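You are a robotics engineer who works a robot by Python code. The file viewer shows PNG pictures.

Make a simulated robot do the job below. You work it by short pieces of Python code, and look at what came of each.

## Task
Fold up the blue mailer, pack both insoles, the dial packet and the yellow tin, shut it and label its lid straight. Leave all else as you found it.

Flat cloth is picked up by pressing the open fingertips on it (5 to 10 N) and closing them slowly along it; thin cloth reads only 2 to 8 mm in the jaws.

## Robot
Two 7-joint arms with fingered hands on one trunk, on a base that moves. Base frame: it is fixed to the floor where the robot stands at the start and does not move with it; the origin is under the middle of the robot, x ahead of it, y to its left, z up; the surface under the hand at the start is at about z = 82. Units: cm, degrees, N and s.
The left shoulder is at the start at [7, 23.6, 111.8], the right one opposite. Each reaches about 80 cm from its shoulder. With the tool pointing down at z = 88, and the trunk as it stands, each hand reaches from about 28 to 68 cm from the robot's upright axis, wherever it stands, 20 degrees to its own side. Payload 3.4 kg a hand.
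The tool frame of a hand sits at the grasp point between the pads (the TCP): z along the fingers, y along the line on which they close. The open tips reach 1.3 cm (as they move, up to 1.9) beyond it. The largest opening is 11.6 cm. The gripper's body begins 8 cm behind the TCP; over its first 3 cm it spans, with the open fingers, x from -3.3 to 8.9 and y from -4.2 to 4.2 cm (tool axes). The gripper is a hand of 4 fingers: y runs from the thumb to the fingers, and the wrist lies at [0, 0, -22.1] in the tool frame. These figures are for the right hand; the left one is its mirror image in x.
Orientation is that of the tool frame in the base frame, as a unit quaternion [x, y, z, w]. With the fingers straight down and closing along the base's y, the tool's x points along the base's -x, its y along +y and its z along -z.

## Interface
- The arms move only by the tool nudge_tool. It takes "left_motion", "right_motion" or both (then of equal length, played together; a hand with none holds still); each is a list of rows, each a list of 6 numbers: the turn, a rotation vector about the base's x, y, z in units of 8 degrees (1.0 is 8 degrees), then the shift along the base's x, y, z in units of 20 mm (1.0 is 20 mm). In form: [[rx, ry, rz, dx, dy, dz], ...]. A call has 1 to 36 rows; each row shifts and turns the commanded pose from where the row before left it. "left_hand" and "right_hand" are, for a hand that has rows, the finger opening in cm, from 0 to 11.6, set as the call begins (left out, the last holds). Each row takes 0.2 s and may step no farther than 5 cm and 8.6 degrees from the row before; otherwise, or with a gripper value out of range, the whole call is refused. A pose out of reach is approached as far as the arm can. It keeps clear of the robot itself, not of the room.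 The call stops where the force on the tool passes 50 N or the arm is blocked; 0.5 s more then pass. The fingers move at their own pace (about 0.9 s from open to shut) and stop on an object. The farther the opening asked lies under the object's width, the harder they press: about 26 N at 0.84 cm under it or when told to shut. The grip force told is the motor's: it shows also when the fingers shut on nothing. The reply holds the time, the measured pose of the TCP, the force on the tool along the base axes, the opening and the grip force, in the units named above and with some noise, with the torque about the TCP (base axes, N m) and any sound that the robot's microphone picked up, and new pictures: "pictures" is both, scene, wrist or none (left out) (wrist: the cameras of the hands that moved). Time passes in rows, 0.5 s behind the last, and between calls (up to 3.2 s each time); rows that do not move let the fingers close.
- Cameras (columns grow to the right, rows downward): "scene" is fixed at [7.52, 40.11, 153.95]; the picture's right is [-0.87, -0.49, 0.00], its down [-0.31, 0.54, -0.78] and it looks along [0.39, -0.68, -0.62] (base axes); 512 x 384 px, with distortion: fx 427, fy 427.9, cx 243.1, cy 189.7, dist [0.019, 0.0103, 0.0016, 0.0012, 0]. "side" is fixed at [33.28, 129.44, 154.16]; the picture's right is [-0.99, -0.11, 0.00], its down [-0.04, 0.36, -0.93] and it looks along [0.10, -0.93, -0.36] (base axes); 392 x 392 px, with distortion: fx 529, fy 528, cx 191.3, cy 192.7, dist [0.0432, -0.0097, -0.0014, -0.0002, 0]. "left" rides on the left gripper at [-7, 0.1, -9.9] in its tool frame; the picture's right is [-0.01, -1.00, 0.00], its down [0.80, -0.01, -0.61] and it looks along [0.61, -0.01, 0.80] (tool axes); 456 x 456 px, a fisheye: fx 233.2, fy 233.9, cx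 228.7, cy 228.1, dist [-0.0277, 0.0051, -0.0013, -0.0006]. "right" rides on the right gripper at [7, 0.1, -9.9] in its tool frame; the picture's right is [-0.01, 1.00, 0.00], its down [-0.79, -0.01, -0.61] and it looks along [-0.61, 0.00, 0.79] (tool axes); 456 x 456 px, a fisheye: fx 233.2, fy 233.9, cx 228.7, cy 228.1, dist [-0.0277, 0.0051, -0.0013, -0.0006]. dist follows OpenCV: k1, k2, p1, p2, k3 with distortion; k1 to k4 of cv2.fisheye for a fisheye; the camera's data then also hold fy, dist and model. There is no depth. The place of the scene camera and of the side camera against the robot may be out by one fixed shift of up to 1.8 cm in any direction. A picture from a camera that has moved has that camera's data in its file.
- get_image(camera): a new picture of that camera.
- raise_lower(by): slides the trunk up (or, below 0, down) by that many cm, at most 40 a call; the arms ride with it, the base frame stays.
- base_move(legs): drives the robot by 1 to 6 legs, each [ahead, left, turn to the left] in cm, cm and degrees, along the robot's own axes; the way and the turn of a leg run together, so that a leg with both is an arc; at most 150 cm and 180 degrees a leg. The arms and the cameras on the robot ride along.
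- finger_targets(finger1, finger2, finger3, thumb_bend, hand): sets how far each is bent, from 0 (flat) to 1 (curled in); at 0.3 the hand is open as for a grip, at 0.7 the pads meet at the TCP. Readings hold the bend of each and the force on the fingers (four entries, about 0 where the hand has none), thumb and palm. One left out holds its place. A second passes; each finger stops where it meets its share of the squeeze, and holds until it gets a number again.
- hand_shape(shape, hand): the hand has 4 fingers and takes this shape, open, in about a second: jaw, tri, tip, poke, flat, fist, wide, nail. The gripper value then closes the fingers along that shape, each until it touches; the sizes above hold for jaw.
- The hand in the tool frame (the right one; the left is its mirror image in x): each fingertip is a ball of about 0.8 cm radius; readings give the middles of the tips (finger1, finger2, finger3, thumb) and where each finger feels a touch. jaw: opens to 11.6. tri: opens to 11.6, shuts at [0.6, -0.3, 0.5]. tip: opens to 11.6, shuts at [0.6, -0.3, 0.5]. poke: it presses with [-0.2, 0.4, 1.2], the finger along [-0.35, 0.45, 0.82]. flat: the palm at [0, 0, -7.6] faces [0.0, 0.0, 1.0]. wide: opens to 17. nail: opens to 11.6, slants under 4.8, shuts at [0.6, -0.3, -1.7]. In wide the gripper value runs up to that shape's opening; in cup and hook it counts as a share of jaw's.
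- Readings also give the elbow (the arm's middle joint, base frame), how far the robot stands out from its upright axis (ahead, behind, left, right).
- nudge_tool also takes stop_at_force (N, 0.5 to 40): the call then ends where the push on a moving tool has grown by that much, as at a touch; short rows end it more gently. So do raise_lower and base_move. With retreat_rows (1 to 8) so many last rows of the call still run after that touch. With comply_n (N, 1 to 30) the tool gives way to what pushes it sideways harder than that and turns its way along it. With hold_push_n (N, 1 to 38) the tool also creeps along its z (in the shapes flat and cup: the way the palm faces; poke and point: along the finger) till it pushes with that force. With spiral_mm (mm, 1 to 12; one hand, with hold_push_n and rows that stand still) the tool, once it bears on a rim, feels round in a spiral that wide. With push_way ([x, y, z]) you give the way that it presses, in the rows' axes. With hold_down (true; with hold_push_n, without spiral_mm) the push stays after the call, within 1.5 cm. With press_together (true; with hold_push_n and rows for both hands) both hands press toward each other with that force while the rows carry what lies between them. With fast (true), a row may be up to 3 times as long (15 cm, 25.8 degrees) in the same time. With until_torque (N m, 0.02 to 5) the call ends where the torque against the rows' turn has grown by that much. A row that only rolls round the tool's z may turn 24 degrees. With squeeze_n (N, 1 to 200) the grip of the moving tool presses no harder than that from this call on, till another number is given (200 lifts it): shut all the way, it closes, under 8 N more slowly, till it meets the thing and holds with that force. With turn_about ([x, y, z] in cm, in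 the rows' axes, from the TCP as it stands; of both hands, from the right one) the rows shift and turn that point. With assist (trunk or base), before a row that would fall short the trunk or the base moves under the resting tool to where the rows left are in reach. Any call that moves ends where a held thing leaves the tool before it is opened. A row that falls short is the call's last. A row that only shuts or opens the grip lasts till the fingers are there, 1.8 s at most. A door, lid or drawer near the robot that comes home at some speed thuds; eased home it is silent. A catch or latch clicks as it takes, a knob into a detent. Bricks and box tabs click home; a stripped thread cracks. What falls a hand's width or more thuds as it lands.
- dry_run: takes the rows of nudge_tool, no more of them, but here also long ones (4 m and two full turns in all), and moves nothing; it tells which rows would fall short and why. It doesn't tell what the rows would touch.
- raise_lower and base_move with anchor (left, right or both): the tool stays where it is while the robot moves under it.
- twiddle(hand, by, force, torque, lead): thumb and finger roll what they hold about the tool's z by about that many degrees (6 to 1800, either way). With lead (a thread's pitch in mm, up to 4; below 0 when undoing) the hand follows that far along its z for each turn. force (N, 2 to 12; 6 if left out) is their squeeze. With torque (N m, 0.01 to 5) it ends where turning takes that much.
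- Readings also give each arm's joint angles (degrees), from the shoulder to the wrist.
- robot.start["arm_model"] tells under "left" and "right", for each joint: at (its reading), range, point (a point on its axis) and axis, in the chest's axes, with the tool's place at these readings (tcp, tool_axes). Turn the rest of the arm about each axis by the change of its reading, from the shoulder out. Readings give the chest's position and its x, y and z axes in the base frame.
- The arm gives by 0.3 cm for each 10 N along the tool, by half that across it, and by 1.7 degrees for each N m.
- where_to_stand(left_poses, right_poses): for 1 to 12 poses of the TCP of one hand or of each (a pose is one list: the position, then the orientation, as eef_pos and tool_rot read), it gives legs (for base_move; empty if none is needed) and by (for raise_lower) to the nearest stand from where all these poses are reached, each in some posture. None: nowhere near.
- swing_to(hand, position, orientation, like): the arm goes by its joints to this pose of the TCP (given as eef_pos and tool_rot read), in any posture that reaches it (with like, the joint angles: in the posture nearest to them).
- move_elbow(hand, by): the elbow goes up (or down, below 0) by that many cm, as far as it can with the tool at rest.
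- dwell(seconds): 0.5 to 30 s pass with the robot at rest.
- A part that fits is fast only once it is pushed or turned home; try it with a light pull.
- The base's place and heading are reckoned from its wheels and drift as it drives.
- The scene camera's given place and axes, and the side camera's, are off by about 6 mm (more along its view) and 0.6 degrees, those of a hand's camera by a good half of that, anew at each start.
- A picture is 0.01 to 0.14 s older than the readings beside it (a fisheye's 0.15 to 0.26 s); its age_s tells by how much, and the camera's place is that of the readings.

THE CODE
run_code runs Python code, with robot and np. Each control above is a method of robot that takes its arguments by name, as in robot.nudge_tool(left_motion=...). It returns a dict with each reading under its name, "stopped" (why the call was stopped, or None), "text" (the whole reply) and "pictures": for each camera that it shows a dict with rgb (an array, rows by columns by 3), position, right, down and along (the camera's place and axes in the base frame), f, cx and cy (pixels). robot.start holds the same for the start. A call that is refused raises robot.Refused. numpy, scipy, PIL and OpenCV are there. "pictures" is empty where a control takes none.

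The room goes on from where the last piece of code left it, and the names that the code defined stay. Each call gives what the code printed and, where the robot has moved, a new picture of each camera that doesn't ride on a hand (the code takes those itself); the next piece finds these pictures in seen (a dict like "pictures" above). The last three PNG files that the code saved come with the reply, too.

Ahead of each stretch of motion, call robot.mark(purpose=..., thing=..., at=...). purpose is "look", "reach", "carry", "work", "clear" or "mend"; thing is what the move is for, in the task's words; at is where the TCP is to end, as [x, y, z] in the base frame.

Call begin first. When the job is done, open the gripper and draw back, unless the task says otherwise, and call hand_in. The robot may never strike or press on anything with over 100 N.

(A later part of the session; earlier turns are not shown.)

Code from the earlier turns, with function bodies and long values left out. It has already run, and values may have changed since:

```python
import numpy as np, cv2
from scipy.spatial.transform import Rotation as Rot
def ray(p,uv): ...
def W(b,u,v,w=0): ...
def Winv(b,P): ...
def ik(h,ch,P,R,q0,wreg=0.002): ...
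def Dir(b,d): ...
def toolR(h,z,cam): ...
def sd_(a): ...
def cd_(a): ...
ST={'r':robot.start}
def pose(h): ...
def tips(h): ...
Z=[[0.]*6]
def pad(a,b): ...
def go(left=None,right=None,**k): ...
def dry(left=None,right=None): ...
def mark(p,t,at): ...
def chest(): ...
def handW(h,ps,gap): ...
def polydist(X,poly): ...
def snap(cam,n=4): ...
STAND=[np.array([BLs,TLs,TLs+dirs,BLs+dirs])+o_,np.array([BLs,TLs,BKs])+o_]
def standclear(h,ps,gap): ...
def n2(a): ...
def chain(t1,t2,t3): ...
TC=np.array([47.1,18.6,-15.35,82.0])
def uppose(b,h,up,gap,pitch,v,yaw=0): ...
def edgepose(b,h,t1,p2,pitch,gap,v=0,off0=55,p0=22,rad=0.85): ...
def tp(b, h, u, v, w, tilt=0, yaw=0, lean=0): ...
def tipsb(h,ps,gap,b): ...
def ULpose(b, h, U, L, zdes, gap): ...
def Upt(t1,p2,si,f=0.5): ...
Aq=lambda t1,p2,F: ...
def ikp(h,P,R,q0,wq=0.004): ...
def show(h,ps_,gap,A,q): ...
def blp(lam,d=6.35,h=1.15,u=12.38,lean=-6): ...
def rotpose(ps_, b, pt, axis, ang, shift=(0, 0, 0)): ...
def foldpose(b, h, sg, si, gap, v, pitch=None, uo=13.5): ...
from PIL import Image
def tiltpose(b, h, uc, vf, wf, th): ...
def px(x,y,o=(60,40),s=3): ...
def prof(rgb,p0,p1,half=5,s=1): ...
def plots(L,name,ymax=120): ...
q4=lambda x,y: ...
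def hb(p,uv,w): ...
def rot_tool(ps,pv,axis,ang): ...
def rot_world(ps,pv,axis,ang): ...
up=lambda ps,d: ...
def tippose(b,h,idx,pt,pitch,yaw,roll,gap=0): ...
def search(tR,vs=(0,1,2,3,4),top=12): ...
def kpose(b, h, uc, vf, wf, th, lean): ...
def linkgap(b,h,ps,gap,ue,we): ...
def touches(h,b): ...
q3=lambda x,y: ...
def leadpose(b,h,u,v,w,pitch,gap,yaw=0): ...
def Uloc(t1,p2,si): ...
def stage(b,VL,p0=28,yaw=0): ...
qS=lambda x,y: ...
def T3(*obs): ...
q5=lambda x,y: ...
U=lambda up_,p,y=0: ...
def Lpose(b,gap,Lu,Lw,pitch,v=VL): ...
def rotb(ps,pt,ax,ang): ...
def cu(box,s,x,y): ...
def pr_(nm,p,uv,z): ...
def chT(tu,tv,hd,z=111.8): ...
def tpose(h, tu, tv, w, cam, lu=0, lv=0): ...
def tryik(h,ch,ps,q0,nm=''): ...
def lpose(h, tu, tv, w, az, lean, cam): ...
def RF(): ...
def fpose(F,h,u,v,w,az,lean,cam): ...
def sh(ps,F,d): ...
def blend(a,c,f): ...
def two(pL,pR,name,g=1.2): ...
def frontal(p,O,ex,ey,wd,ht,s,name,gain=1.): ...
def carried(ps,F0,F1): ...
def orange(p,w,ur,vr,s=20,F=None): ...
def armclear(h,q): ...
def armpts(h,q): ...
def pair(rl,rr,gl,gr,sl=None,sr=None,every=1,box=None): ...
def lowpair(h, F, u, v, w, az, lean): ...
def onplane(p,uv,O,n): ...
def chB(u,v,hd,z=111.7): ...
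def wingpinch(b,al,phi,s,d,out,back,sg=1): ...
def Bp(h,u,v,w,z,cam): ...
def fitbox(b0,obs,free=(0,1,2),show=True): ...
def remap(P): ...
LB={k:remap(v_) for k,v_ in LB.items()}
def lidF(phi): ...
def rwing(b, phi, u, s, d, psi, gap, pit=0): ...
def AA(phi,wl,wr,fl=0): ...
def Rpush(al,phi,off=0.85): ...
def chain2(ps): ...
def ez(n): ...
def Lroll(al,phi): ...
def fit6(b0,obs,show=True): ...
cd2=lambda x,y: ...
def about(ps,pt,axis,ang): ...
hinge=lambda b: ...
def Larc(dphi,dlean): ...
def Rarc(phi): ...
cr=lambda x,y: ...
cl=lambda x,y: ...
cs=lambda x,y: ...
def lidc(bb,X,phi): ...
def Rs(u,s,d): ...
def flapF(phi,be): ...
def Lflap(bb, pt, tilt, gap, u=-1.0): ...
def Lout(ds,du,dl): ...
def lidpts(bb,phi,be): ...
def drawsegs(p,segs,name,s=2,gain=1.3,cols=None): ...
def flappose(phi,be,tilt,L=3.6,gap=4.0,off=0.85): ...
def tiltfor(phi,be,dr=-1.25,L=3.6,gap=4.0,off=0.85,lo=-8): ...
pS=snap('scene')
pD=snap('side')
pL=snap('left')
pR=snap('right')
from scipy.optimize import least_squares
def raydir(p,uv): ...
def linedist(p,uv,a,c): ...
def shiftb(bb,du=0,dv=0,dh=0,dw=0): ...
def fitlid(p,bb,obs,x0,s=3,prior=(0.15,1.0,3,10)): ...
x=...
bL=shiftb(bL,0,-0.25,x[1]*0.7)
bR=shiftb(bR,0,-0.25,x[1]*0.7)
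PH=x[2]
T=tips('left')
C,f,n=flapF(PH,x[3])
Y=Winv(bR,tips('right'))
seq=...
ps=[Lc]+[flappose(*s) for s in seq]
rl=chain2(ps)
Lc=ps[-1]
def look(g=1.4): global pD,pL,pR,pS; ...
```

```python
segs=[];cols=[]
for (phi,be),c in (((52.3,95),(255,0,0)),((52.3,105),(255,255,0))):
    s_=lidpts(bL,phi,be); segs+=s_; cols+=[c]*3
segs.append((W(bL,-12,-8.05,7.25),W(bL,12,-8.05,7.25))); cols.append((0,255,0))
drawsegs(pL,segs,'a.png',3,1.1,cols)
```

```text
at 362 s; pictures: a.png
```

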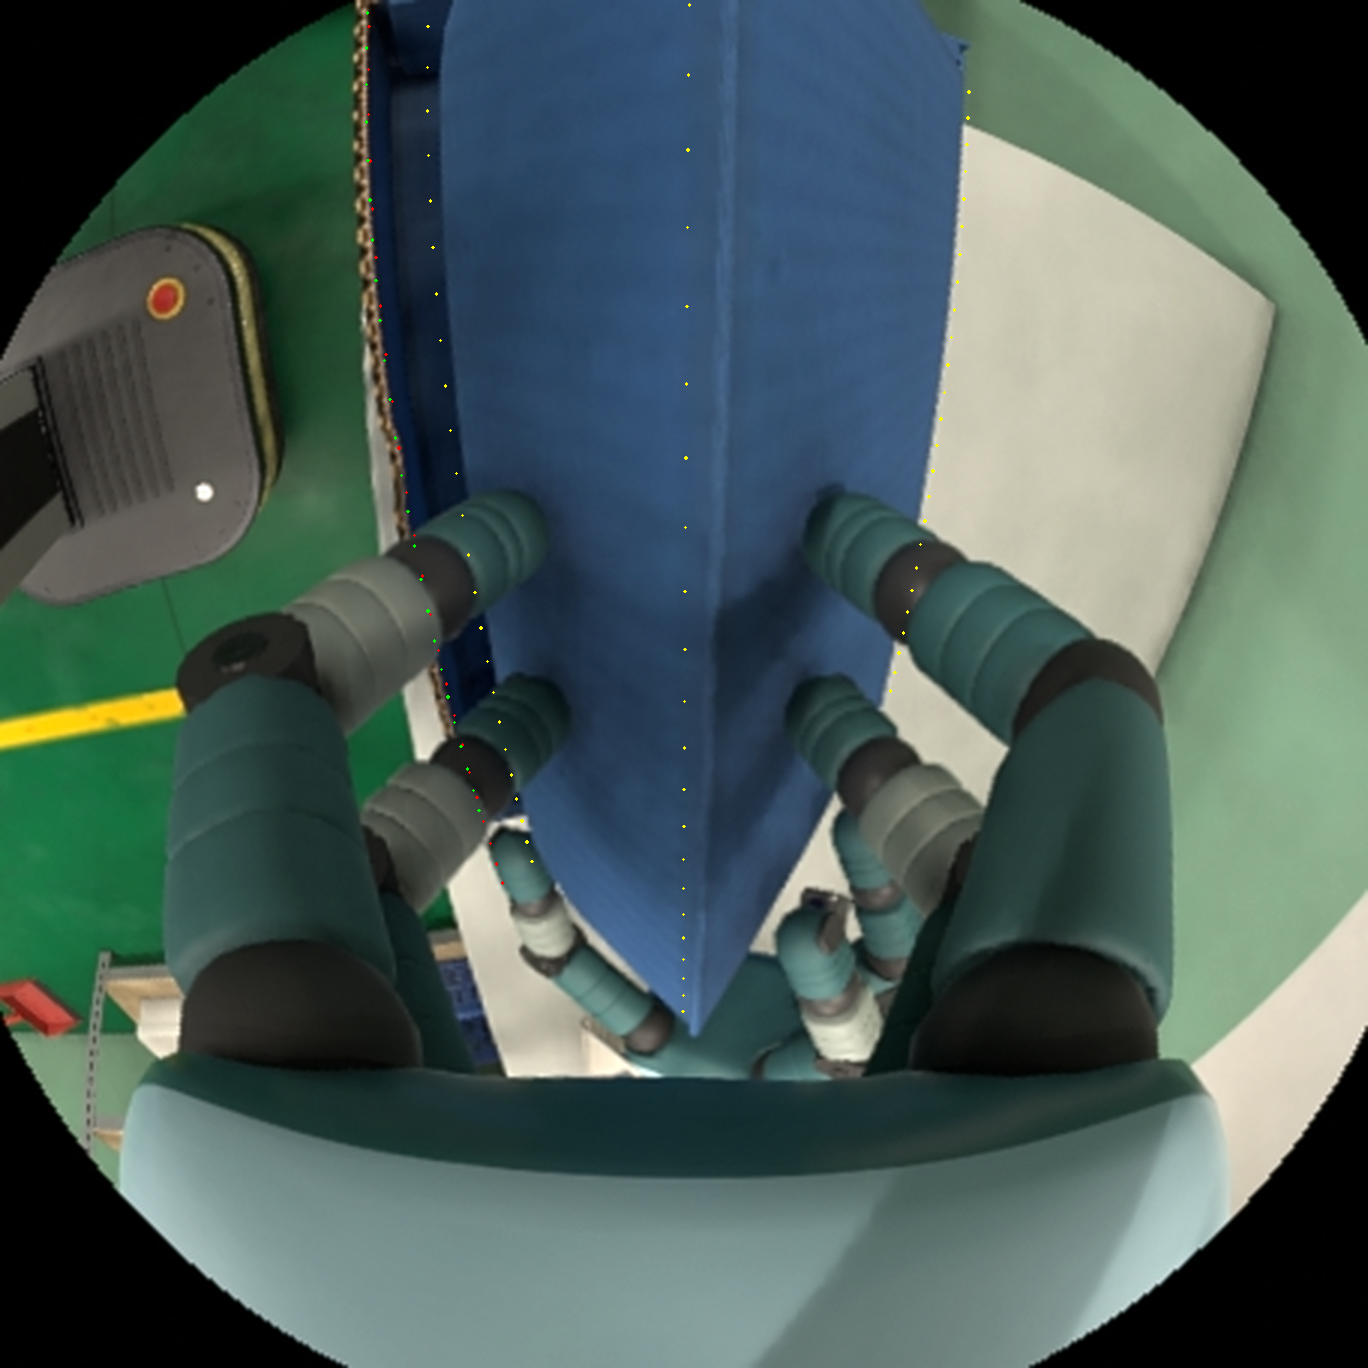

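```python
def fitlid2(p,bb,obs,x0,s=3,prior=(0.15,1.0,3,10,0.2,0.15),tipc=None):
    def res(x):
        b2=shiftb(bb,0,x[0],x[1]); H_,es,ed=lidF(x[2]); C,f,n=flapF(x[2],x[3]); C=C+x[4]*es
        P={'H':H_-0.1*ed+np.array([0,x[5],0]),'C':C+0.08*(n-ed)/np.linalg.norm(n-ed),'E':C+6.7*f+0.08*n,'F':np.array([0,-8.05,7.25])}; out=[]
        for k,L in obs.items():
            a=W(b2,-11,P[k][1],P[k][2]); c=W(b2,11,P[k][1],P[k][2])
            out+=[linedist(p,(np.array(uv)+0.5)/s-0.5,a,c)/0.2 for uv in L]
        if tipc is not None:
            Y=Winv(b2,tipc); out+=[((Y[:2].mean(0)-C)@n-0.8)/0.15,((Y[2:].mean(0)-C)@ed+0.85)/0.15]
        return np.r_[out,(x-x0)/np.array(prior)]
    o=least_squares(res,np.array(x0,float)); print(o.x.round(2),o.fun.round(1)); x=o.x
    C,f,n=flapF(x[2],x[3]); C=C+x[4]*lidF(x[2])[1]; E=C+6.7*f; print('C',C.round(2),'E',E.round(2),'r',np.linalg.norm(E-lidF(0)[0]).round(2))
    return o.x
obs={'C':[(727,20),(722,300),(712,620),(695,1030)],'E':[(441,100),(447,300),(463,460),(495,660),(528,820)],'F':[(361,30),(360,200),(372,320),(437,670),(450,730)],'H':[(962,130),(935,400),(888,680)]}
x=fitlid2(pL,bL,obs,np.array([0,0,52,104,0,0.]),tipc=tips('left'))
x_=fitlid2(pL,bL,obs,np.array([0,0,52,104,0,0.]))
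```

```text
[ -0.18  -0.15  49.83 108.65   0.16  -0.19] [ 0.2  0.1 -0.2 -0.2  0.7 -0.3 -0.4  0.1  0.2  0.4 -0.9 -0.2  1.   0.1
  0.  -1.1  0.2  1.4  0.1 -1.2 -0.1 -0.7  0.5  0.8 -1.3]
C [ 0.   -3.83 17.55] E [ 0.   -6.29 11.32] r 15.07
[-1.7000e-01 -1.4000e-01  5.0180e+01  1.0761e+02 -2.0000e-02 -1.9000e-01] [ 0.2  0.1 -0.2 -0.2  0.7 -0.3 -0.5  0.   0.1  0.4 -1.  -0.2  1.   0.
  0.  -1.1  0.1 -1.2 -0.1 -0.6  0.4 -0.1 -1.3]
C [ 0.   -3.75 17.36] E [ 0.   -6.28 11.15] r 15.02
at 362 s; pictures: none, as the robot has not moved
```

```python
bL=shiftb(bL,0,-0.2,-0.15); bR=shiftb(bR,0,-0.2,-0.15)
print(bL,bR)
for k,v in LB.items(): print(k,Winv(bR,np.array(v)).round(2).tolist())
for pl in STAND: print(Winv(bR,np.array(pl)).round(1).tolist())
print(Z)
print(Winv(bR,pose('right')[0]), Winv(bR,pose('right')[0]+pose('right')[1].T)-Winv(bR,pose('right')[0]))
print(Lc[0]-pose('left')[0], Rot.from_matrix(Lc[1]@pose('left')[1].T).as_rotvec(degrees=True))
am=robot.start['arm_model']['right']; print([ (j['range']) for j in am['joints']] if 'joints' in am else am)
```

```text
[np.float64(54.16172735333565), np.float64(0.9665652587180416), np.float64(-12.612691763484339), np.float64(81.80740649400319)] [np.float64(54.15225861091638), np.float64(1.5078138420729432), np.float64(-12.389381168929178), np.float64(82.10060747221684)]
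FL [-38.83, 19.11, 6.98]
FR [-46.02, 18.76, 7.71]
BL [-38.1, 30.32, 7.24]
disp FL bot [-36.73, 22.35, -0.23]
disp FR bot [-48.22, 22.68, -0.02]
disp FL top [-36.61, 22.12, 6.99]
[[-45.0, -6.3, -0.0], [-46.3, 8.4, 26.4], [-90.1, 4.4, 26.4], [-88.8, -10.3, -0.0]]
[[-45.0, -6.3, -0.0], [-46.3, 8.4, 26.4], [-46.4, 11.8, -0.0]]
[[0.0, 0.0, 0.0, 0.0, 0.0, 0.0]]
[-10.23764418  -2.61666463  12.99939253] [[ 0.00680681  0.76209314 -0.64743162]
 [-0.2638984  -0.62312485 -0.7362561 ]
 [ 0.96452646 -0.17586773 -0.19687367]]
[ 0.35499909 -0.05253898 -0.4182098 ] [ 0.03839877 -0.02567639  0.08005496]
{'at': [46.97, 67.58, -28.93, 126.19, -90.88, 115.01, 140.04], 'range': [[-66.0, 170.0], [-23.0, 147.0], [-147.0, 147.0], [2.0, 144.0], [-164.0, 164.0], [-115.0, 115.0], [-172.0, 172.0]], 'point': [[6.68, -16.83, 0.04], [6.68, -23.52, 0.05], [8.98, -31.11, -2.08], [16.98, -48.28, -6.07], [24.82, -43.36, -1.97], [36.79, -29.01, 6.8], [36.81, -29.02, 1.3]], 'axis': [[0.0, -1.0, 0.0008], [-0.6803, -0.0006, -0.7329], [0.2796, -0.9246, -0.2588], [-0.2639, -0.3332, 0.9052], [0.58, 0.6951, 0.4249], [-0.7666, 0.6421, -0.0041], [0.0047, -0.0009, -1.0]], 'slides': [False, False, False, False, False, False, False], 'tcp': [36.89, -29.03, -15.34], 'tool_axes': [[-1.0, -0.0002, -0.0047], [-0.0002, 1.0, -0.0009], [0.0047, -0.0009, -1.0]]}
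at 362 s; pictures: none, as the robot has not moved
```

```python
pS=snap('scene',8); pD=snap('side',8)
I=Image.new('RGB',(1900,950))
I.paste(Image.fromarray(np.clip(pD['rgb'].astype(float)*1.1,0,255).astype(np.uint8)).crop((108,155,188,235)).resize((950,950),Image.LANCZOS),(0,0))
I.paste(Image.fromarray(np.clip(pS['rgb'].astype(float)*1.1,0,255).astype(np.uint8)).crop((160,100,260,200)).resize((950,950),Image.LANCZOS),(950,0)); I.save('c.png')
import os; print(sorted([(os.path.getmtime(f),f) for f in os.listdir('.') if f.endswith('.png')])[-60:][::-1])
print(os.getcwd())
```

```text
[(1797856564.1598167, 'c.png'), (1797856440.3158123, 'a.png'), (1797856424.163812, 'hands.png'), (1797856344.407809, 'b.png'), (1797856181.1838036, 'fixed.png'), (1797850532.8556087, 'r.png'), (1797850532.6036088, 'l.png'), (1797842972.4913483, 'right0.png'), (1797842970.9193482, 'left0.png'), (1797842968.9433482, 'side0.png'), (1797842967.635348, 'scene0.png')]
/workdir/runs/start0
at 362 s; pictures: c.png
```

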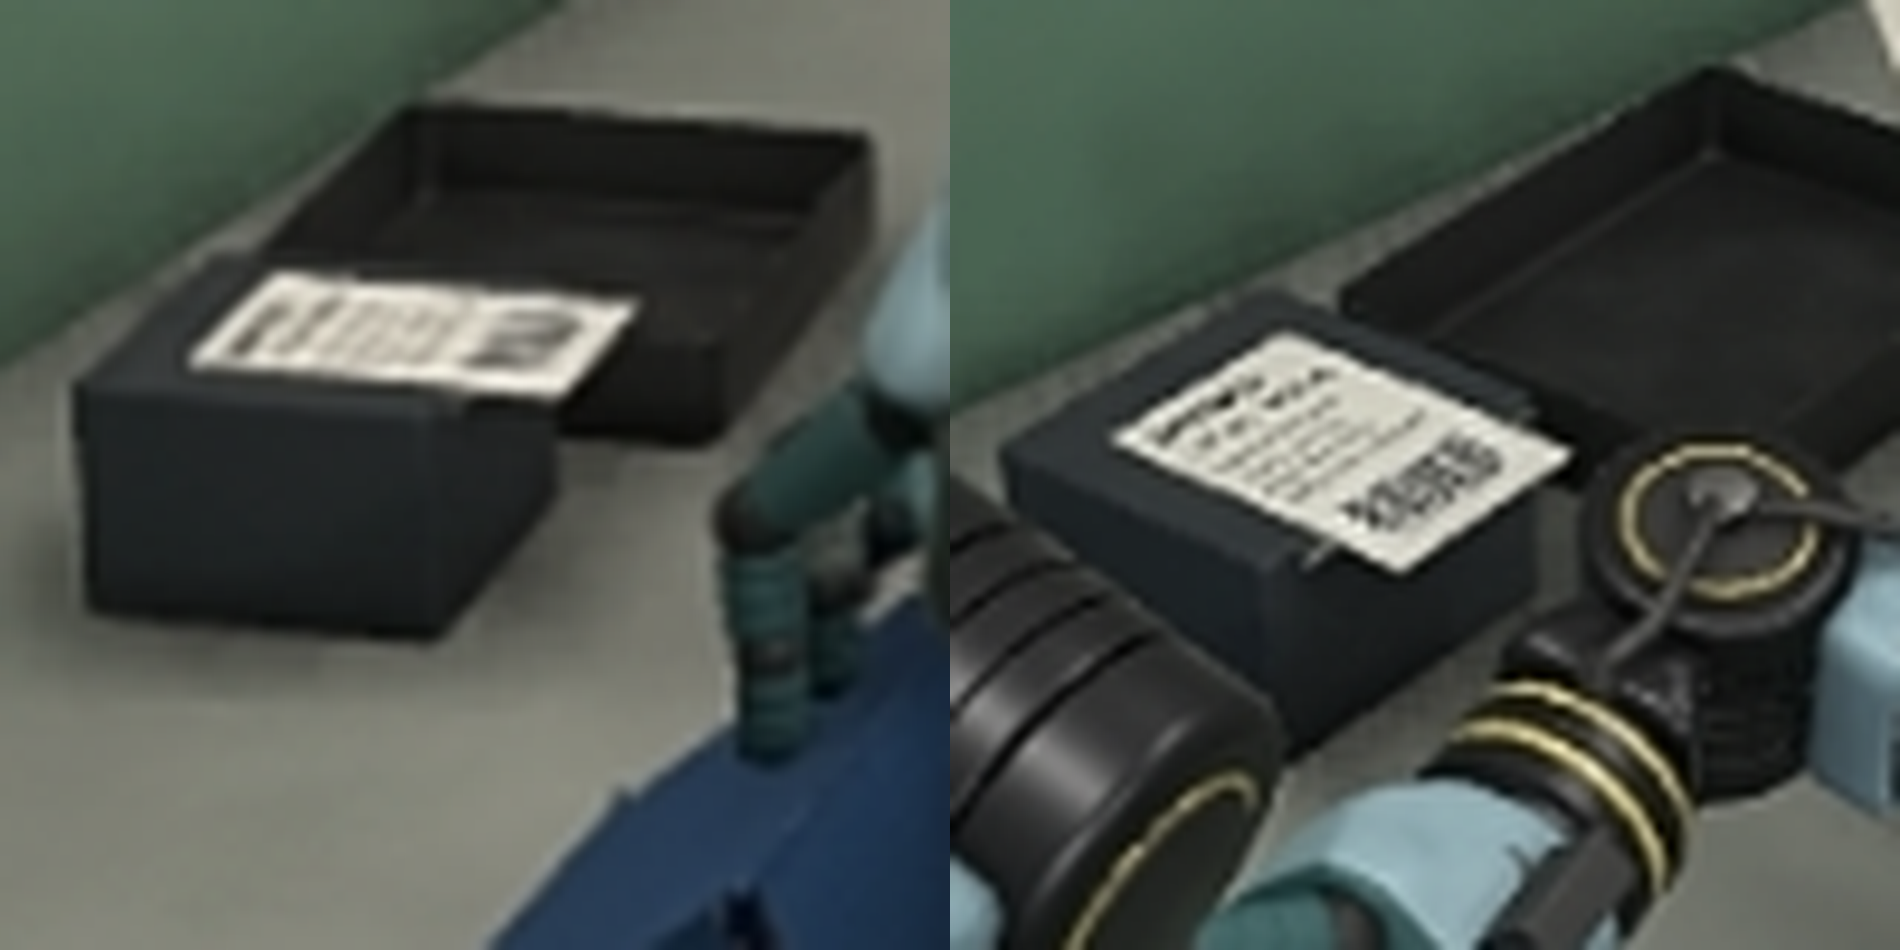

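```python
X,r_,N=handW('right',(np.zeros(3),np.eye(3)),0.0)
for x_,rr_,n_ in zip(X,r_,N):
    if ('1' in n_) : print(n_,x_.round(2),round(rr_,2))
print(set(N))
def Rlab(bb,P,psi,th,cam=1):
    z=np.array([-sd_(psi)*cd_(th),cd_(psi)*cd_(th),-sd_(th)]); c=cam*np.array([cd_(psi),sd_(psi),0])
    return W(bb,*P),toolR('right',Dir(bb,z),Dir(bb,c))
qR=np.array(ST['r']['right_joint angles'])
def armstand(h,q):
    Xa,ra=armpts(h,q); return (np.min([polydist(Xa,pl_) for pl_ in STAND],0)-ra).min().round(1),(Winv(bR,Xa)[:,2]-ra)[Winv(bR,Xa)[:,1]>-16].min().round(1)
for cam in (1,-1):
  for psi in (10,15,25):
    for q0 in ([45,30,-30,80,0,30,-60],[45,30,-30,80,100,-30,60],[45,30,-30,80,-100,30,60],[45,30,-30,80,100,-30,-100]):
        g=Rlab(bR,(-41.3,20,7.3),psi,12,cam); q,e1,e2,el=ik('right',chest(),*g,np.array(q0,float))
        l=Rlab(bR,(-0.8,-4.5,11),psi+3.7,22,cam); q2,e3,e4,el2=ik('right',chest(),*l,q)
        print(cam,psi,q.round(0),'%.1f %.1f'%(e1,e2),standclear('right',g,3),armstand('right',q),'| lay',q2.round(0),'%.1f %.1f'%(e3,e4),Winv(bR,el2).round(0))
```

```text
{'prox', 'tip', 'neck', 'dist', 'body', 'cam', 'dbox', 'wrist'}
1 10 [ 25.  -1.  17.  82.   7. -29. -15.] 0.0 0.0 (1.2, 'dbox') (np.float64(3.1), np.float64(3.6)) | lay [  1. -21. -54. 106. -70. -81.  48.] 0.0 0.0 [-16. -42.   5.]
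1 10 [ 26.  31. -18.  82. -10. -30.  46.] 0.0 0.0 (1.2, 'dbox') (np.float64(3.1), np.float64(5.1)) | lay [ 14. -13. -60. 106. -58. -93.  54.] 0.0 0.0 [-20. -36.   5.]
1 10 [ 31.  41. -33.  82. -13. -32.  65.] 0.0 0.0 (1.2, 'dbox') (np.float64(3.1), np.float64(6.4)) | lay [  23.   -9.  -65.  106.  -50. -100.   60.] 0.0 0.0 [-22. -33.   6.]
1 10 [ 44.  50. -56.  82. 164.  35. -94.] 0.0 0.0 (1.2, 'dbox') (np.float64(3.0), np.float64(6.9)) | lay [  39.   -3.  -74.  106.  146.  110. -109.] 0.0 0.0 [-25. -26.   9.]
1 15 [ 28. -10.  24.  82.  -3. -27. -17.] 0.0 0.0 (2.0, 'dbox') (np.float64(4.9), np.float64(4.0)) | lay [  4. -23. -54. 101. -72. -86.  53.] 0.0 0.0 [-16. -41.   6.]
1 15 [ 30.  35. -29.  82. -18. -37.  63.] 0.0 0.0 (2.0, 'dbox') (np.float64(4.6), np.float64(5.8)) | lay [  21.  -13.  -63.  101.  -55. -101.   60.] 0.0 0.0 [-20. -33.   6.]
1 15 [ 28.  32. -24.  82. -18. -36.  58.] 0.0 0.0 (2.0, 'dbox') (np.float64(4.7), np.float64(5.4)) | lay [ 18. -14. -62. 101. -58. -99.  59.] 0.0 0.0 [-19. -35.   6.]
1 15 [  31.   37.  -31.   82.  162.   38. -114.] 0.0 0.0 (2.0, 'dbox') (np.float64(4.6), np.float64(6.0)) | lay [  23.  -12.  -64.  101.  127.  103. -118.] 0.0 0.0 [-20. -33.   6.]
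1 25 [ 35. -23.  36.  79. -29. -20.  -9.] 0.0 0.0 (3.9, 'dbox') (np.float64(8.4), np.float64(5.0)) | lay [  17.  -23.  -58.   91.  -68. -102.   63.] 0.0 0.0 [-16. -36.   7.]
1 25 [ 42.  39. -49.  80. -21. -53.  82.] 0.0 0.0 (3.9, 'dbox') (np.float64(6.7), np.float64(6.9)) | lay [  34.  -15.  -69.   91.  -47. -115.   72.] 0.0 0.0 [-19. -29.   9.]
1 25 [ 27.  13.  -8.  79. -35. -40.  50.] 0.0 0.0 (3.9, 'dbox') (np.float64(8.2), np.float64(4.1)) | lay [  17.  -23.  -58.   91.  -68. -102.   63.] 0.0 0.0 [-16. -36.   7.]
1 25 [  28.   20.  -17.   79.  148.   44. -122.] 0.0 0.0 (3.9, 'dbox') (np.float64(7.9), np.float64(4.6)) | lay [  17.  -23.  -58.   91.  112.  102. -117.] 0.0 0.0 [-16. -36.   7.]
-1 10 [  40.   48.  -50.   82.  -15.  -34. -100.] 0.0 0.0 (-1.2, 'cam') (np.float64(3.0), np.float64(6.9)) | lay [  34.   -4.  -72.  106.  -38. -108. -112.] 0.0 0.0 [-24. -28.   8.]
-1 10 [ 44.  50. -56.  82. 164.  35.  85.] 0.0 0.0 (-1.2, 'cam') (np.float64(3.0), np.float64(6.9)) | lay [ 39.  -3. -74. 106. 146. 110.  71.] 0.0 0.0 [-25. -27.   9.]
-1 10 [  39.  -23.   48.   82. -164.   34.  -60.] 0.0 0.2 (-1.2, 'cam') (np.float64(3.1), np.float64(5.4)) | lay [  -2.  -23.  -53.  106.  -72.  -78. -133.] 0.0 0.0 [-16. -43.   5.]
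-1 10 [  30.   39.  -30.   82.  -13.  -32. -119.] 0.0 0.0 (-1.2, 'cam') (np.float64(3.1), np.float64(6.1)) | lay [  21.  -10.  -63.  106.  -52.  -98. -122.] 0.0 0.0 [-21. -34.   5.]
-1 15 [  40.   45.  -48.   82.  -18.  -41. -100.] 0.0 0.0 (-1.4, 'cam') (np.float64(4.3), np.float64(6.9)) | lay [  34.   -8.  -71.  101.  -41. -111. -111.] 0.0 0.0 [-22. -28.   8.]
-1 15 [ 28.  32. -24.  82. 162.  36.  58.] 0.0 0.0 (-1.4, 'cam') (np.float64(4.7), np.float64(5.4)) | lay [ 18. -14. -62. 101. 122.  99.  59.] 0.0 0.0 [-19. -35.   6.]
-1 15 [  38.  -23.   47.   81. -164.   27.  -58.] 0.6 2.3 (-1.4, 'cam') (np.float64(4.0), np.float64(4.7)) | lay [   4.  -23.  -54.  101.  -72.  -86. -127.] 0.0 0.0 [-16. -41.   6.]
-1 15 [  35.   41.  -40.   82.  -18.  -39. -107.] 0.0 0.0 (-1.4, 'cam') (np.float64(4.4), np.float64(6.8)) | lay [  29.  -10.  -68.  101.  -48. -107. -115.] 0.0 0.0 [-21. -30.   7.]
-1 25 [  40.   37.  -45.   80.  -23.  -52. -100.] 0.0 0.0 (0.7, 'cam') (np.float64(6.8), np.float64(6.9)) | lay [  34.  -15.  -68.   91.  -47. -115. -108.] 0.0 0.0 [-19. -29.   9.]
-1 25 [ 27.  15. -10.  80. 146.  41.  52.] 0.0 0.0 (0.7, 'cam') (np.float64(8.1), np.float64(4.2)) | lay [ 17. -23. -58.  91. 112. 102.  63.] 0.0 0.0 [-16. -36.   7.]
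-1 25 [ 103.   29. -147.   78. -164.   57.  134.] 0.6 2.5 (0.7, 'cam') (np.float64(8.5), np.float64(7.8)) | lay [ 100.  -17. -115.   91. -128.  113.  134.] 0.0 0.0 [-18. -19.  33.]
-1 25 [ 46.  41. -56.  80. -19. -54. -94.] 0.0 0.0 (0.7, 'cam') (np.float64(6.6), np.float64(6.9)) | lay [  34.  -15.  -68.   91.  -47. -115. -108.] 0.0 0.0 [-19. -29.   9.]
at 362 s; pictures: none, as the robot has not moved
```

```python
Pm=pose('left'); H0=hinge(bL); ua=Dir(bL,(1,0,0))
es=lidF(50)[1]
base=(Pm[0]-0.15*Dir(bL,es),Lc[1])
def wedge(phi): return about(base,H0,ua,-(phi-50))
phis=[49.3,48.7,48.7,48.7,49.5,51.5,54.5,57.5,60.5,63,65.5,68,70,71]
psL=[Lc]+[wedge(p_) for p_ in phis]
rl=chain2(psL)
Rm=pose('right')
offs=[(0,0,0.15),(-0.2,0,0.35),(-1.3,-0.1,0.45),(-2.8,-0.1,0.7),(-3.8,0,1.1),(-4.2,0.1,1.3)]
psR=[Rm]+[(Rm[0]+Dir(bR,o),Rm[1]) for o in offs]
rr=chain2(psR)
S=pair(rl,rr,4.0,7.4,sl=Lc,sr=Rm)
for p_,ps_ in zip(phis,psL[1:]):
    X,r_,N=handW('left',ps_,4.0); Y=Winv(bL,X); d=np.hypot(Y[:,1]+8.05,Y[:,2]-7.25)-r_; k=d.argmin()
    T=tips('left'); T=(T-Pm[0])@Pm[1]@ps_[1].T+ps_[0]
    print(p_,'to wall top %.2f'%d[k],N[k],Winv(bL,T)[[0,2]].round(2).tolist())
rl,rr=pad(rl,rr); dry(rl,rr);
```

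```text
l [-14.8   6.6  15.6] e0.0 st40.6 q[103  26 -92 106  83 -87 -99] r [-23.4   8.2  13.2] e0.0 st8.0 q[ 46  38 -45  83 -49  74 -37]  mut 3.6
l [-14.8   6.7  15.7] e0.0 st40.6 q[ 103   25  -92  105   84  -87 -100] r [-23.6   8.2  13.4] e0.0 st7.9 q[ 46  39 -45  83 -49  74 -37]  mut 3.8
l [-14.8   6.7  15.7] e0.0 st40.6 q[ 103   25  -92  105   84  -87 -100] r [-24.7   8.2  13.5] e0.0 st7.2 q[ 45  40 -44  83 -48  75 -38]  mut 4.9
l [-14.8   6.7  15.7] e0.0 st40.6 q[ 103   25  -92  105   84  -87 -100] r [-26.2   8.3  13.8] e0.0 st6.1 q[ 45  41 -43  83 -47  77 -38]  mut 6.4
l [-14.8   6.6  15.5] e0.0 st40.6 q[103  26 -92 106  83 -87 -99] r [-27.2   8.5  14.2] e0.0 st5.3 q[ 45  42 -43  82 -47  78 -38]  mut 7.3
l [-14.9   6.3  15.1] e0.0 st40.7 q[103  26 -93 109  80 -86 -97] r [-27.6   8.6  14.4] e0.0 st4.9 q[ 45  42 -42  82 -46  79 -38]  mut 7.7
l [-14.9   5.9  14.5] e0.0 st40.8 q[103  27 -94 112  77 -85 -94] r [-27.6   8.6  14.4] e0.0 st4.9 q[ 45  42 -42  82 -46  79 -38]  mut 7.6
l [-14.9   5.6  13.8] e0.0 st40.8 q[103  27 -96 116  73 -85 -90] r [-27.6   8.6  14.4] e0.0 st4.9 q[ 45  42 -42  82 -46  79 -38]  mut 7.5
l [-15.    5.2  13.1] e0.0 st40.8 q[103  27 -97 119  68 -85 -87] r [-27.6   8.6  14.4] e0.0 st4.9 q[ 45  42 -42  82 -46  79 -38]  mut 7.6
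l [-15.    5.   12.5] e0.0 st40.8 q[102  27 -99 121  64 -85 -84] r [-27.6   8.6  14.4] e0.0 st4.9 q[ 45  42 -42  82 -46  79 -38]  mut 7.7
l [-15.    4.8  12. ] e0.0 st40.8 q[ 102   27 -100  123   61  -85  -81] r [-27.6   8.6  14.4] e0.0 st4.9 q[ 45  42 -42  82 -46  79 -38]  mut 7.8
l [-15.    4.6  11.4] e0.0 st40.8 q[ 101   27 -102  125   57  -85  -78] r [-27.6   8.6  14.4] e0.0 st4.9 q[ 45  42 -42  82 -46  79 -38]  mut 8.0
l [-15.    4.4  10.9] e0.0 st40.8 q[ 101   26 -103  126   53  -86  -76] r [-27.6   8.6  14.4] e0.0 st4.9 q[ 45  42 -42  82 -46  79 -38]  mut 8.1
l [-15.    4.4  10.6] e0.0 st40.8 q[ 101   26 -104  126   52  -86  -75] r [-27.6   8.6  14.4] e0.0 st4.9 q[ 45  42 -42  82 -46  79 -38]  mut 8.2
49.3 to wall top 6.60 tip [[0.9, -6.03, 14.43], [-2.87, -0.67, 16.26]]
48.7 to wall top 6.77 tip [[0.9, -5.96, 14.58], [-2.87, -0.57, 16.35]]
48.7 to wall top 6.77 tip [[0.9, -5.96, 14.58], [-2.87, -0.57, 16.35]]
48.7 to wall top 6.77 tip [[0.9, -5.96, 14.58], [-2.87, -0.57, 16.35]]
49.5 to wall top 6.55 tip [[0.9, -6.06, 14.38], [-2.87, -0.7, 16.23]]
51.5 to wall top 6.00 tip [[0.9, -6.29, 13.88], [-2.87, -1.0, 15.91]]
54.5 to wall top 5.18 tip [[0.9, -6.61, 13.11], [-2.87, -1.44, 15.42]]
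57.5 to wall top 4.35 tip [[0.9, -6.9, 12.32], [-2.87, -1.85, 14.9]]
60.5 to wall top 3.52 tip [[0.9, -7.13, 11.52], [-2.87, -2.23, 14.36]]
63 to wall top 2.83 tip [[0.9, -7.3, 10.85], [-2.87, -2.52, 13.9]]
65.5 to wall top 2.14 tip [[0.9, -7.44, 10.16], [-2.87, -2.8, 13.42]]
68 to wall top 1.45 tip [[0.9, -7.55, 9.48], [-2.87, -3.05, 12.93]]
70 to wall top 0.90 tip [[0.9, -7.61, 8.92], [-2.87, -3.24, 12.53]]
71 to wall top 0.63 tip [[0.9, -7.64, 8.65], [-2.87, -3.33, 12.33]]
dry [14, 14] every row is in reach
left fingertips at the last pose, as now bent (base frame): [[46.8, 3.6, 90.3], [46.1, -0.2, 90.5], [50.2, -1.1, 94.1], [51.0, 2.6, 94.1]]
right fingertips at the last pose, as now bent (base frame): [[47.2, -12.5, 91.4], [44.3, -11.9, 93.8], [50.4, -10.8, 100.6], [53.2, -11.5, 98.3]]
at 362 s; pictures: scene, side
```

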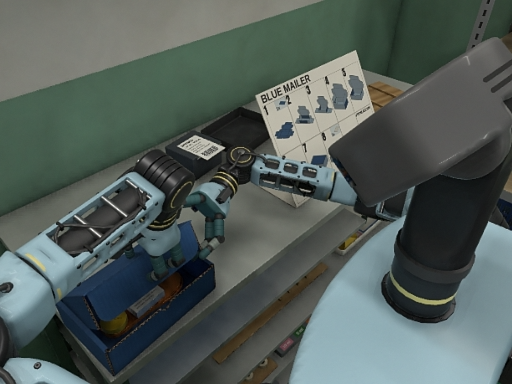

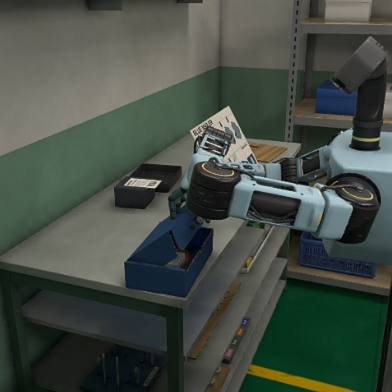

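```python
q,e1,e2,el=ik('left',chest(),*wedge(71),np.array([101,26,-104,126,52,-86,-75.])); print('elbow',Winv(TC,el).round(1))
assert Winv(TC,el)[1]>-48
phis=[49.3,48.7,48.7,48.7,49.5,51.5,54.5,57.5,60.5,62]
psL=[Lc]+[wedge(p_) for p_ in phis]
rl,rr=pad(chain2(psL),chain2(psR))
mark('work','lid of the blue mailer',psL[-1][0])
r=go(rl,rr)
Lc=psL[-1]; Rc=psR[-1]
look()
```

```text
elbow [ 13.5 -11.   34. ]
t 364.2 stopped: None
  | left joints allow a turn about the tool's z of: [90.0, -280.0]
  | right joints allow a turn about the tool's z of: [230.0, -140.0]
  | stops so far: 1
  left P [48.76, 1.19, 94.8] F [-0.3, 0.6, 2.6] T [0.05, 0.02, -0.04] gap 3.89 grip 0.0 ff [2.0, 1.8, 1.6, 0.0, 2.5, 0.0] q [103.4, 27.9, -98.7, 121.8, 65.9, -84.5, -83.5]
    left_touch [[-1.88, 2.35, 1.04], [1.88, 2.3, 1.02], [1.9, -2.24, 0.8], [-1.91, -2.28, 0.79]]
  right P [48.73, -12.14, 96.11] F [-0.6, 0.7, -0.4] T [-0.01, -0.02, -0.01] gap 7.42 grip 0.0 ff [0.0, 0.0, 0.0, 0.1, 0.1, 0.0] q [44.8, 42.8, -42.1, 82.5, -46.4, 78.7, -38.8]
[[-15.33  -3.9    9.19]
 [-15.27  -6.73  11.78]
 [-12.85  -1.04  18.53]
 [-12.94   1.71  16.16]]
[[ 0.97 -7.48 11.13]
 [-2.89 -7.31 11.04]
 [-2.79 -2.66 14.12]
 [ 0.95 -2.75 14.05]]
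at 364 s; pictures: scene, side, hands.png, c.png
```

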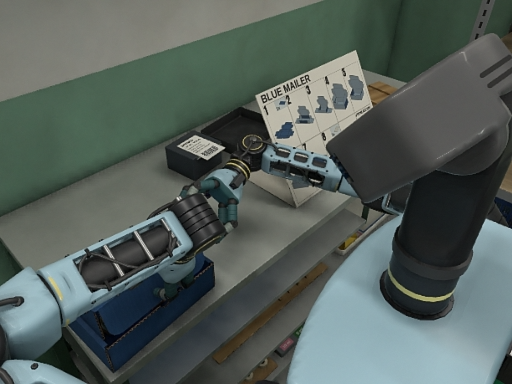

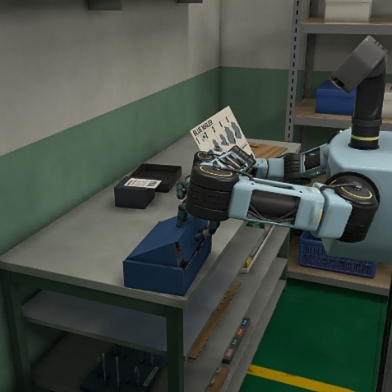

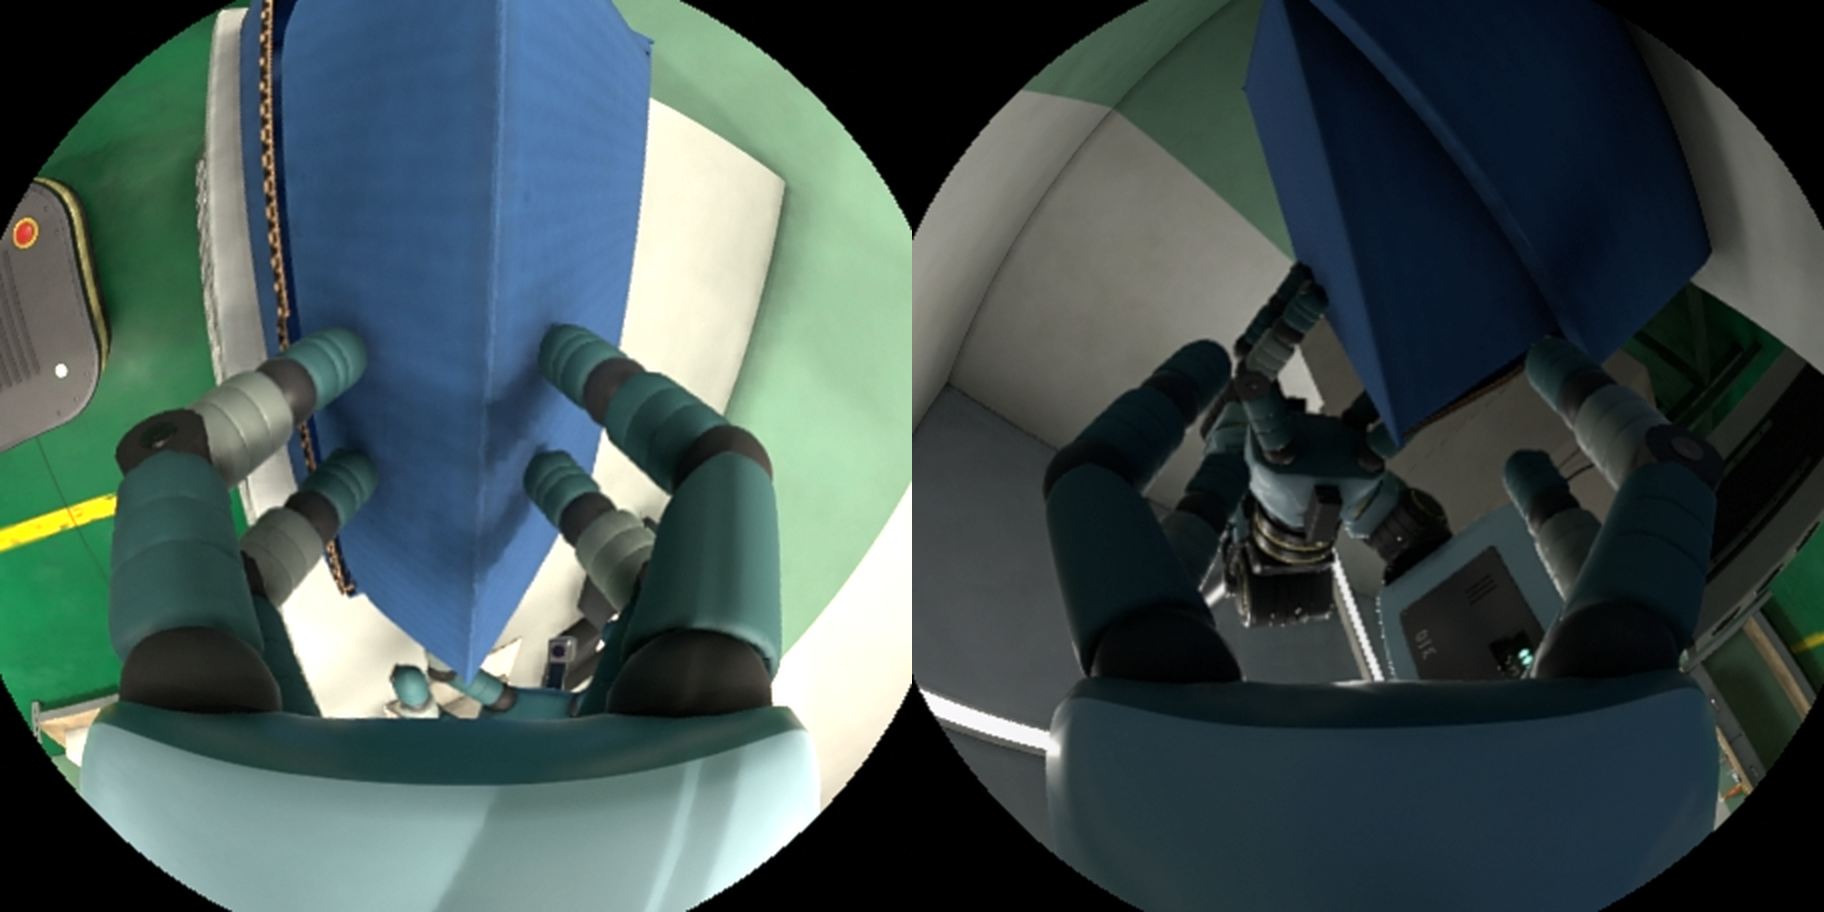

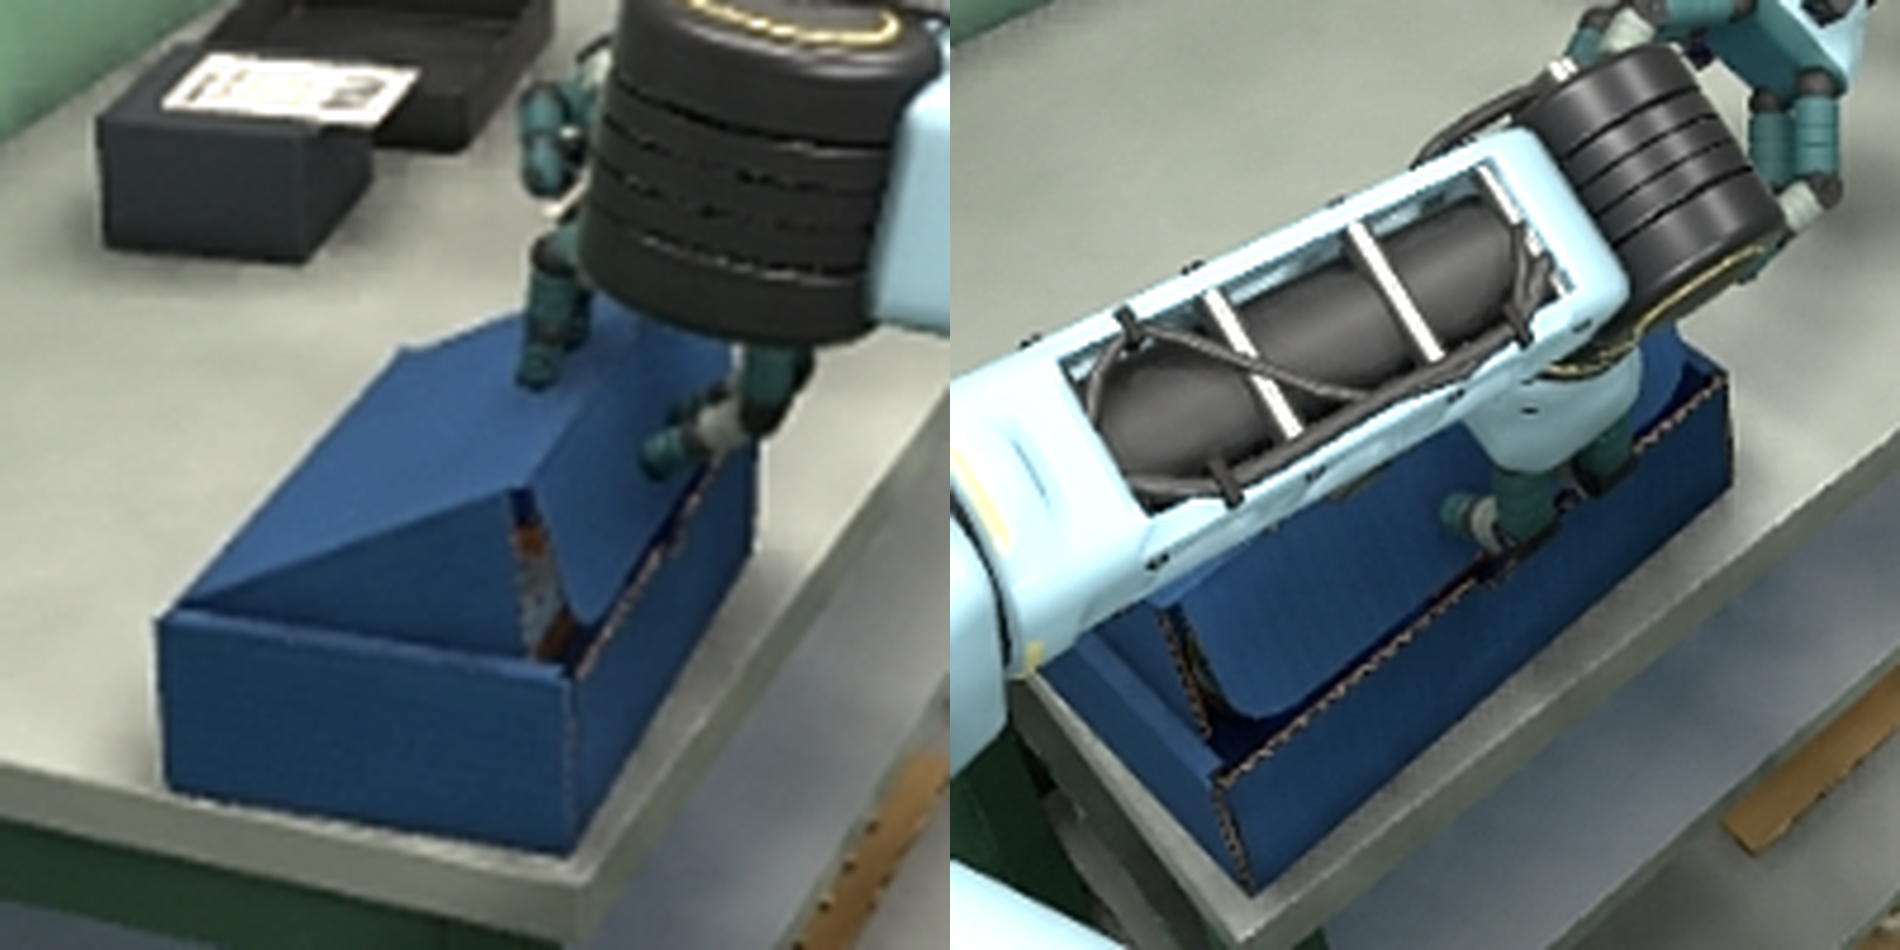

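```python
obs={'C':[(502,20),(495,250),(486,420),(470,680)],'E':[(281,100),(287,230),(296,320)],'F':[(266,20),(267,150),(305,450),(345,590)],'H':[(651,100),(636,250),(622,340),(598,460)]}
x=fitlid2(pL,bL,obs,np.array([0.4,0,62,108,0.1,-0.19]),s=2,prior=(0.3,1,3,10,0.15,0.1),tipc=tips('left'))
b2=shiftb(bL,0,x[0],x[1])
segs=lidpts(b2,x[2],x[3])+[(W(b2,-12,-8.05,7.25),W(b2,12,-8.05,7.25))]
drawsegs(pL,segs,'a.png',3,1.2,[(255,255,0)]*3+[(0,255,0)])
```

```text
[ 4.5000e-01 -2.9000e-01  6.2890e+01  1.0024e+02  1.6000e-01 -7.0000e-02] [ 0.2 -0.  -0.5  0.5  0.8  0.  -0.8  0.2 -0.1 -1.7  1.4  0.7  0.2  0.2
  0.7  0.8  0.3  0.2 -0.3  0.3 -0.8  0.4  1.2]
C [ 0.   -5.83 14.56] E [ 0.   -7.77  8.15] r 16.04
at 364 s; pictures: a.png
```

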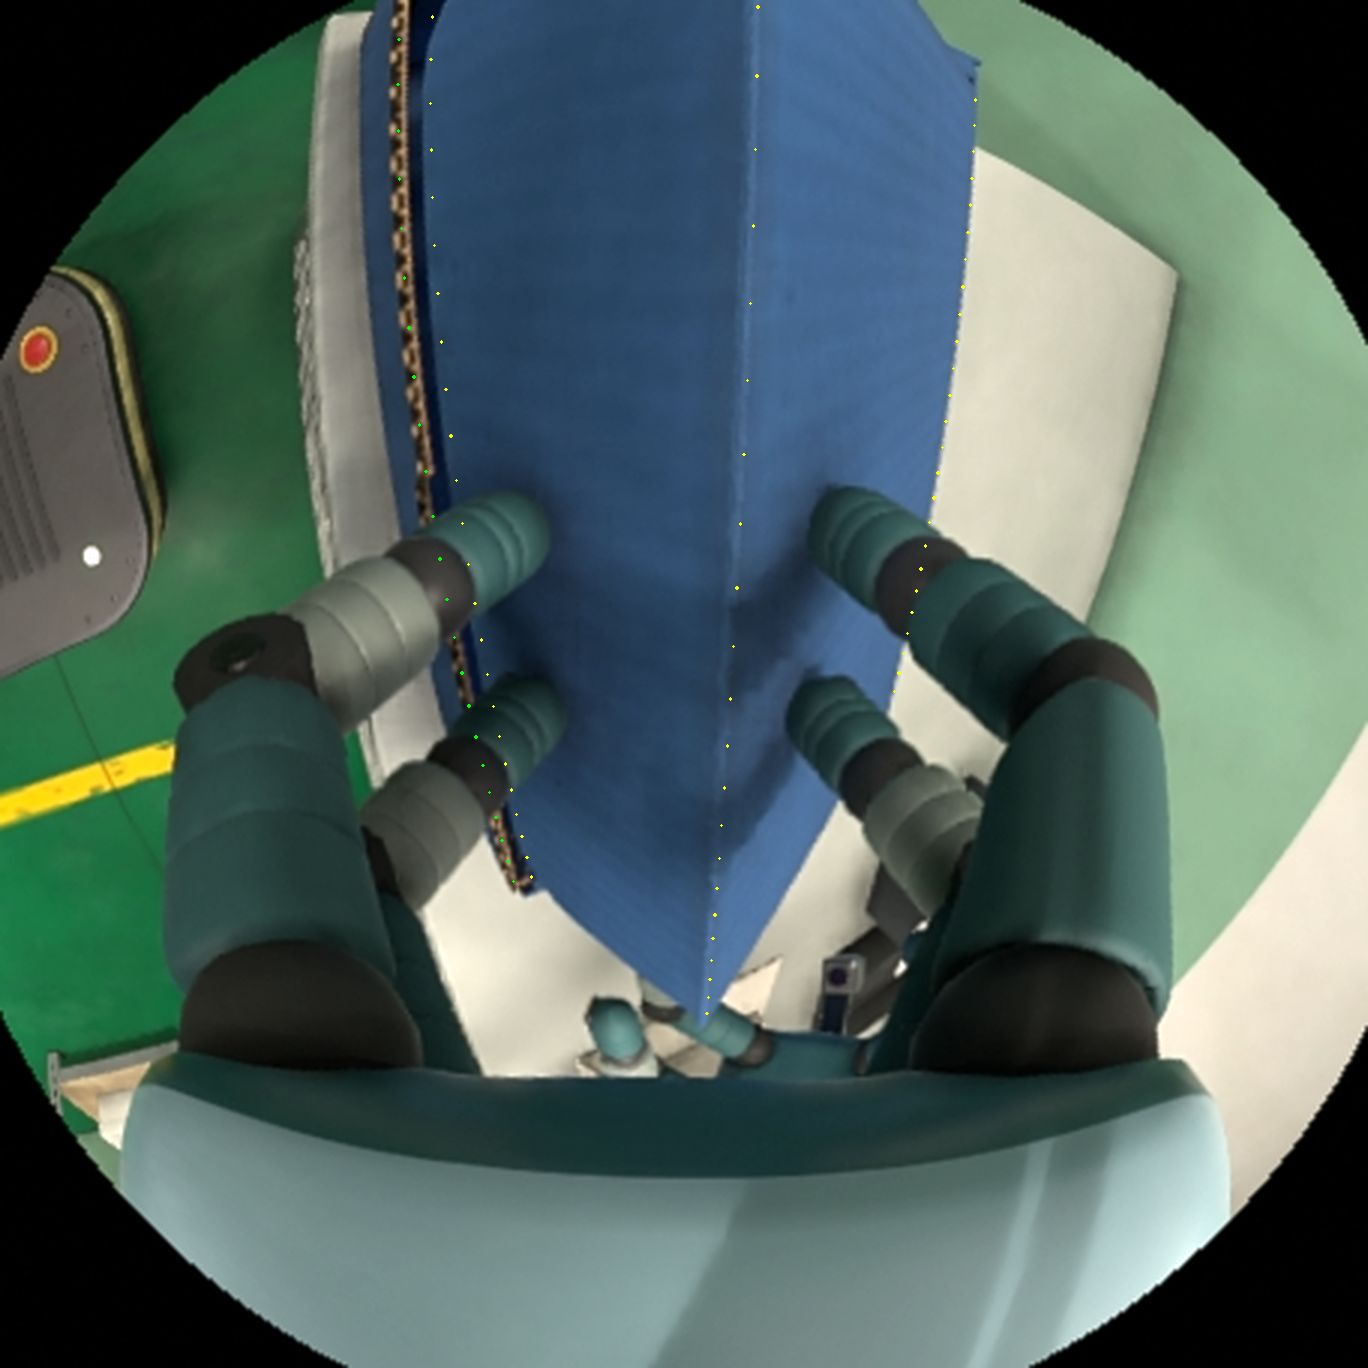

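```python
bL=shiftb(bL,0,0.45,-0.29); bR=shiftb(bR,0,0.45,-0.29)
yb=Lc[1][:,1]; 
if Dir(bL,(0,1,0))@yb<0: yb=-yb
p1=(Lc[0]+0.35*yb,Lc[1])
rl=chain2([Lc,p1,p1])
mark('work','lid flap of the blue mailer',p1[0])
r=go(rl,None,left_hand=3.3)
Lc=p1
look()
```

```text
t 364.8 stopped: None
  | left joints allow a turn about the tool's z of: [90.0, -280.0]
  | stops so far: 1
  left P [49.01, 1.05, 94.8] F [-0.7, 0.7, 2.5] T [-0.02, 0.04, -0.01] gap 3.64 grip 4.9 ff [2.9, 2.6, 2.8, 0.1, 3.2, 0.0] q [103.4, 27.9, -98.5, 121.2, 66.1, -84.3, -84.1]
    left_touch [[-1.84, 2.09, 0.91], [1.83, 2.15, 0.82], [1.9, -2.0, 0.69], [-1.85, -2.05, 0.66]]
  right P [48.72, -12.15, 96.1] F [-0.3, 0.2, 0.7] T [-0.02, 0.0, 0.0] gap 7.42 grip 0.1 ff [0.0, 0.0, 0.1, 0.0, 0.0, 0.1] q [44.8, 42.8, -42.1, 82.5, -46.4, 78.7, -38.8]
[[-15.37  -4.28   9.18]
 [-15.32  -7.11  11.77]
 [-12.87  -1.44  18.52]
 [-12.95   1.32  16.15]]
[[ 0.81 -7.4  11.28]
 [-3.04 -7.36 11.28]
 [-2.99 -3.16 13.97]
 [ 0.82 -3.18 13.96]]
at 365 s; pictures: scene, side, hands.png, c.png
```

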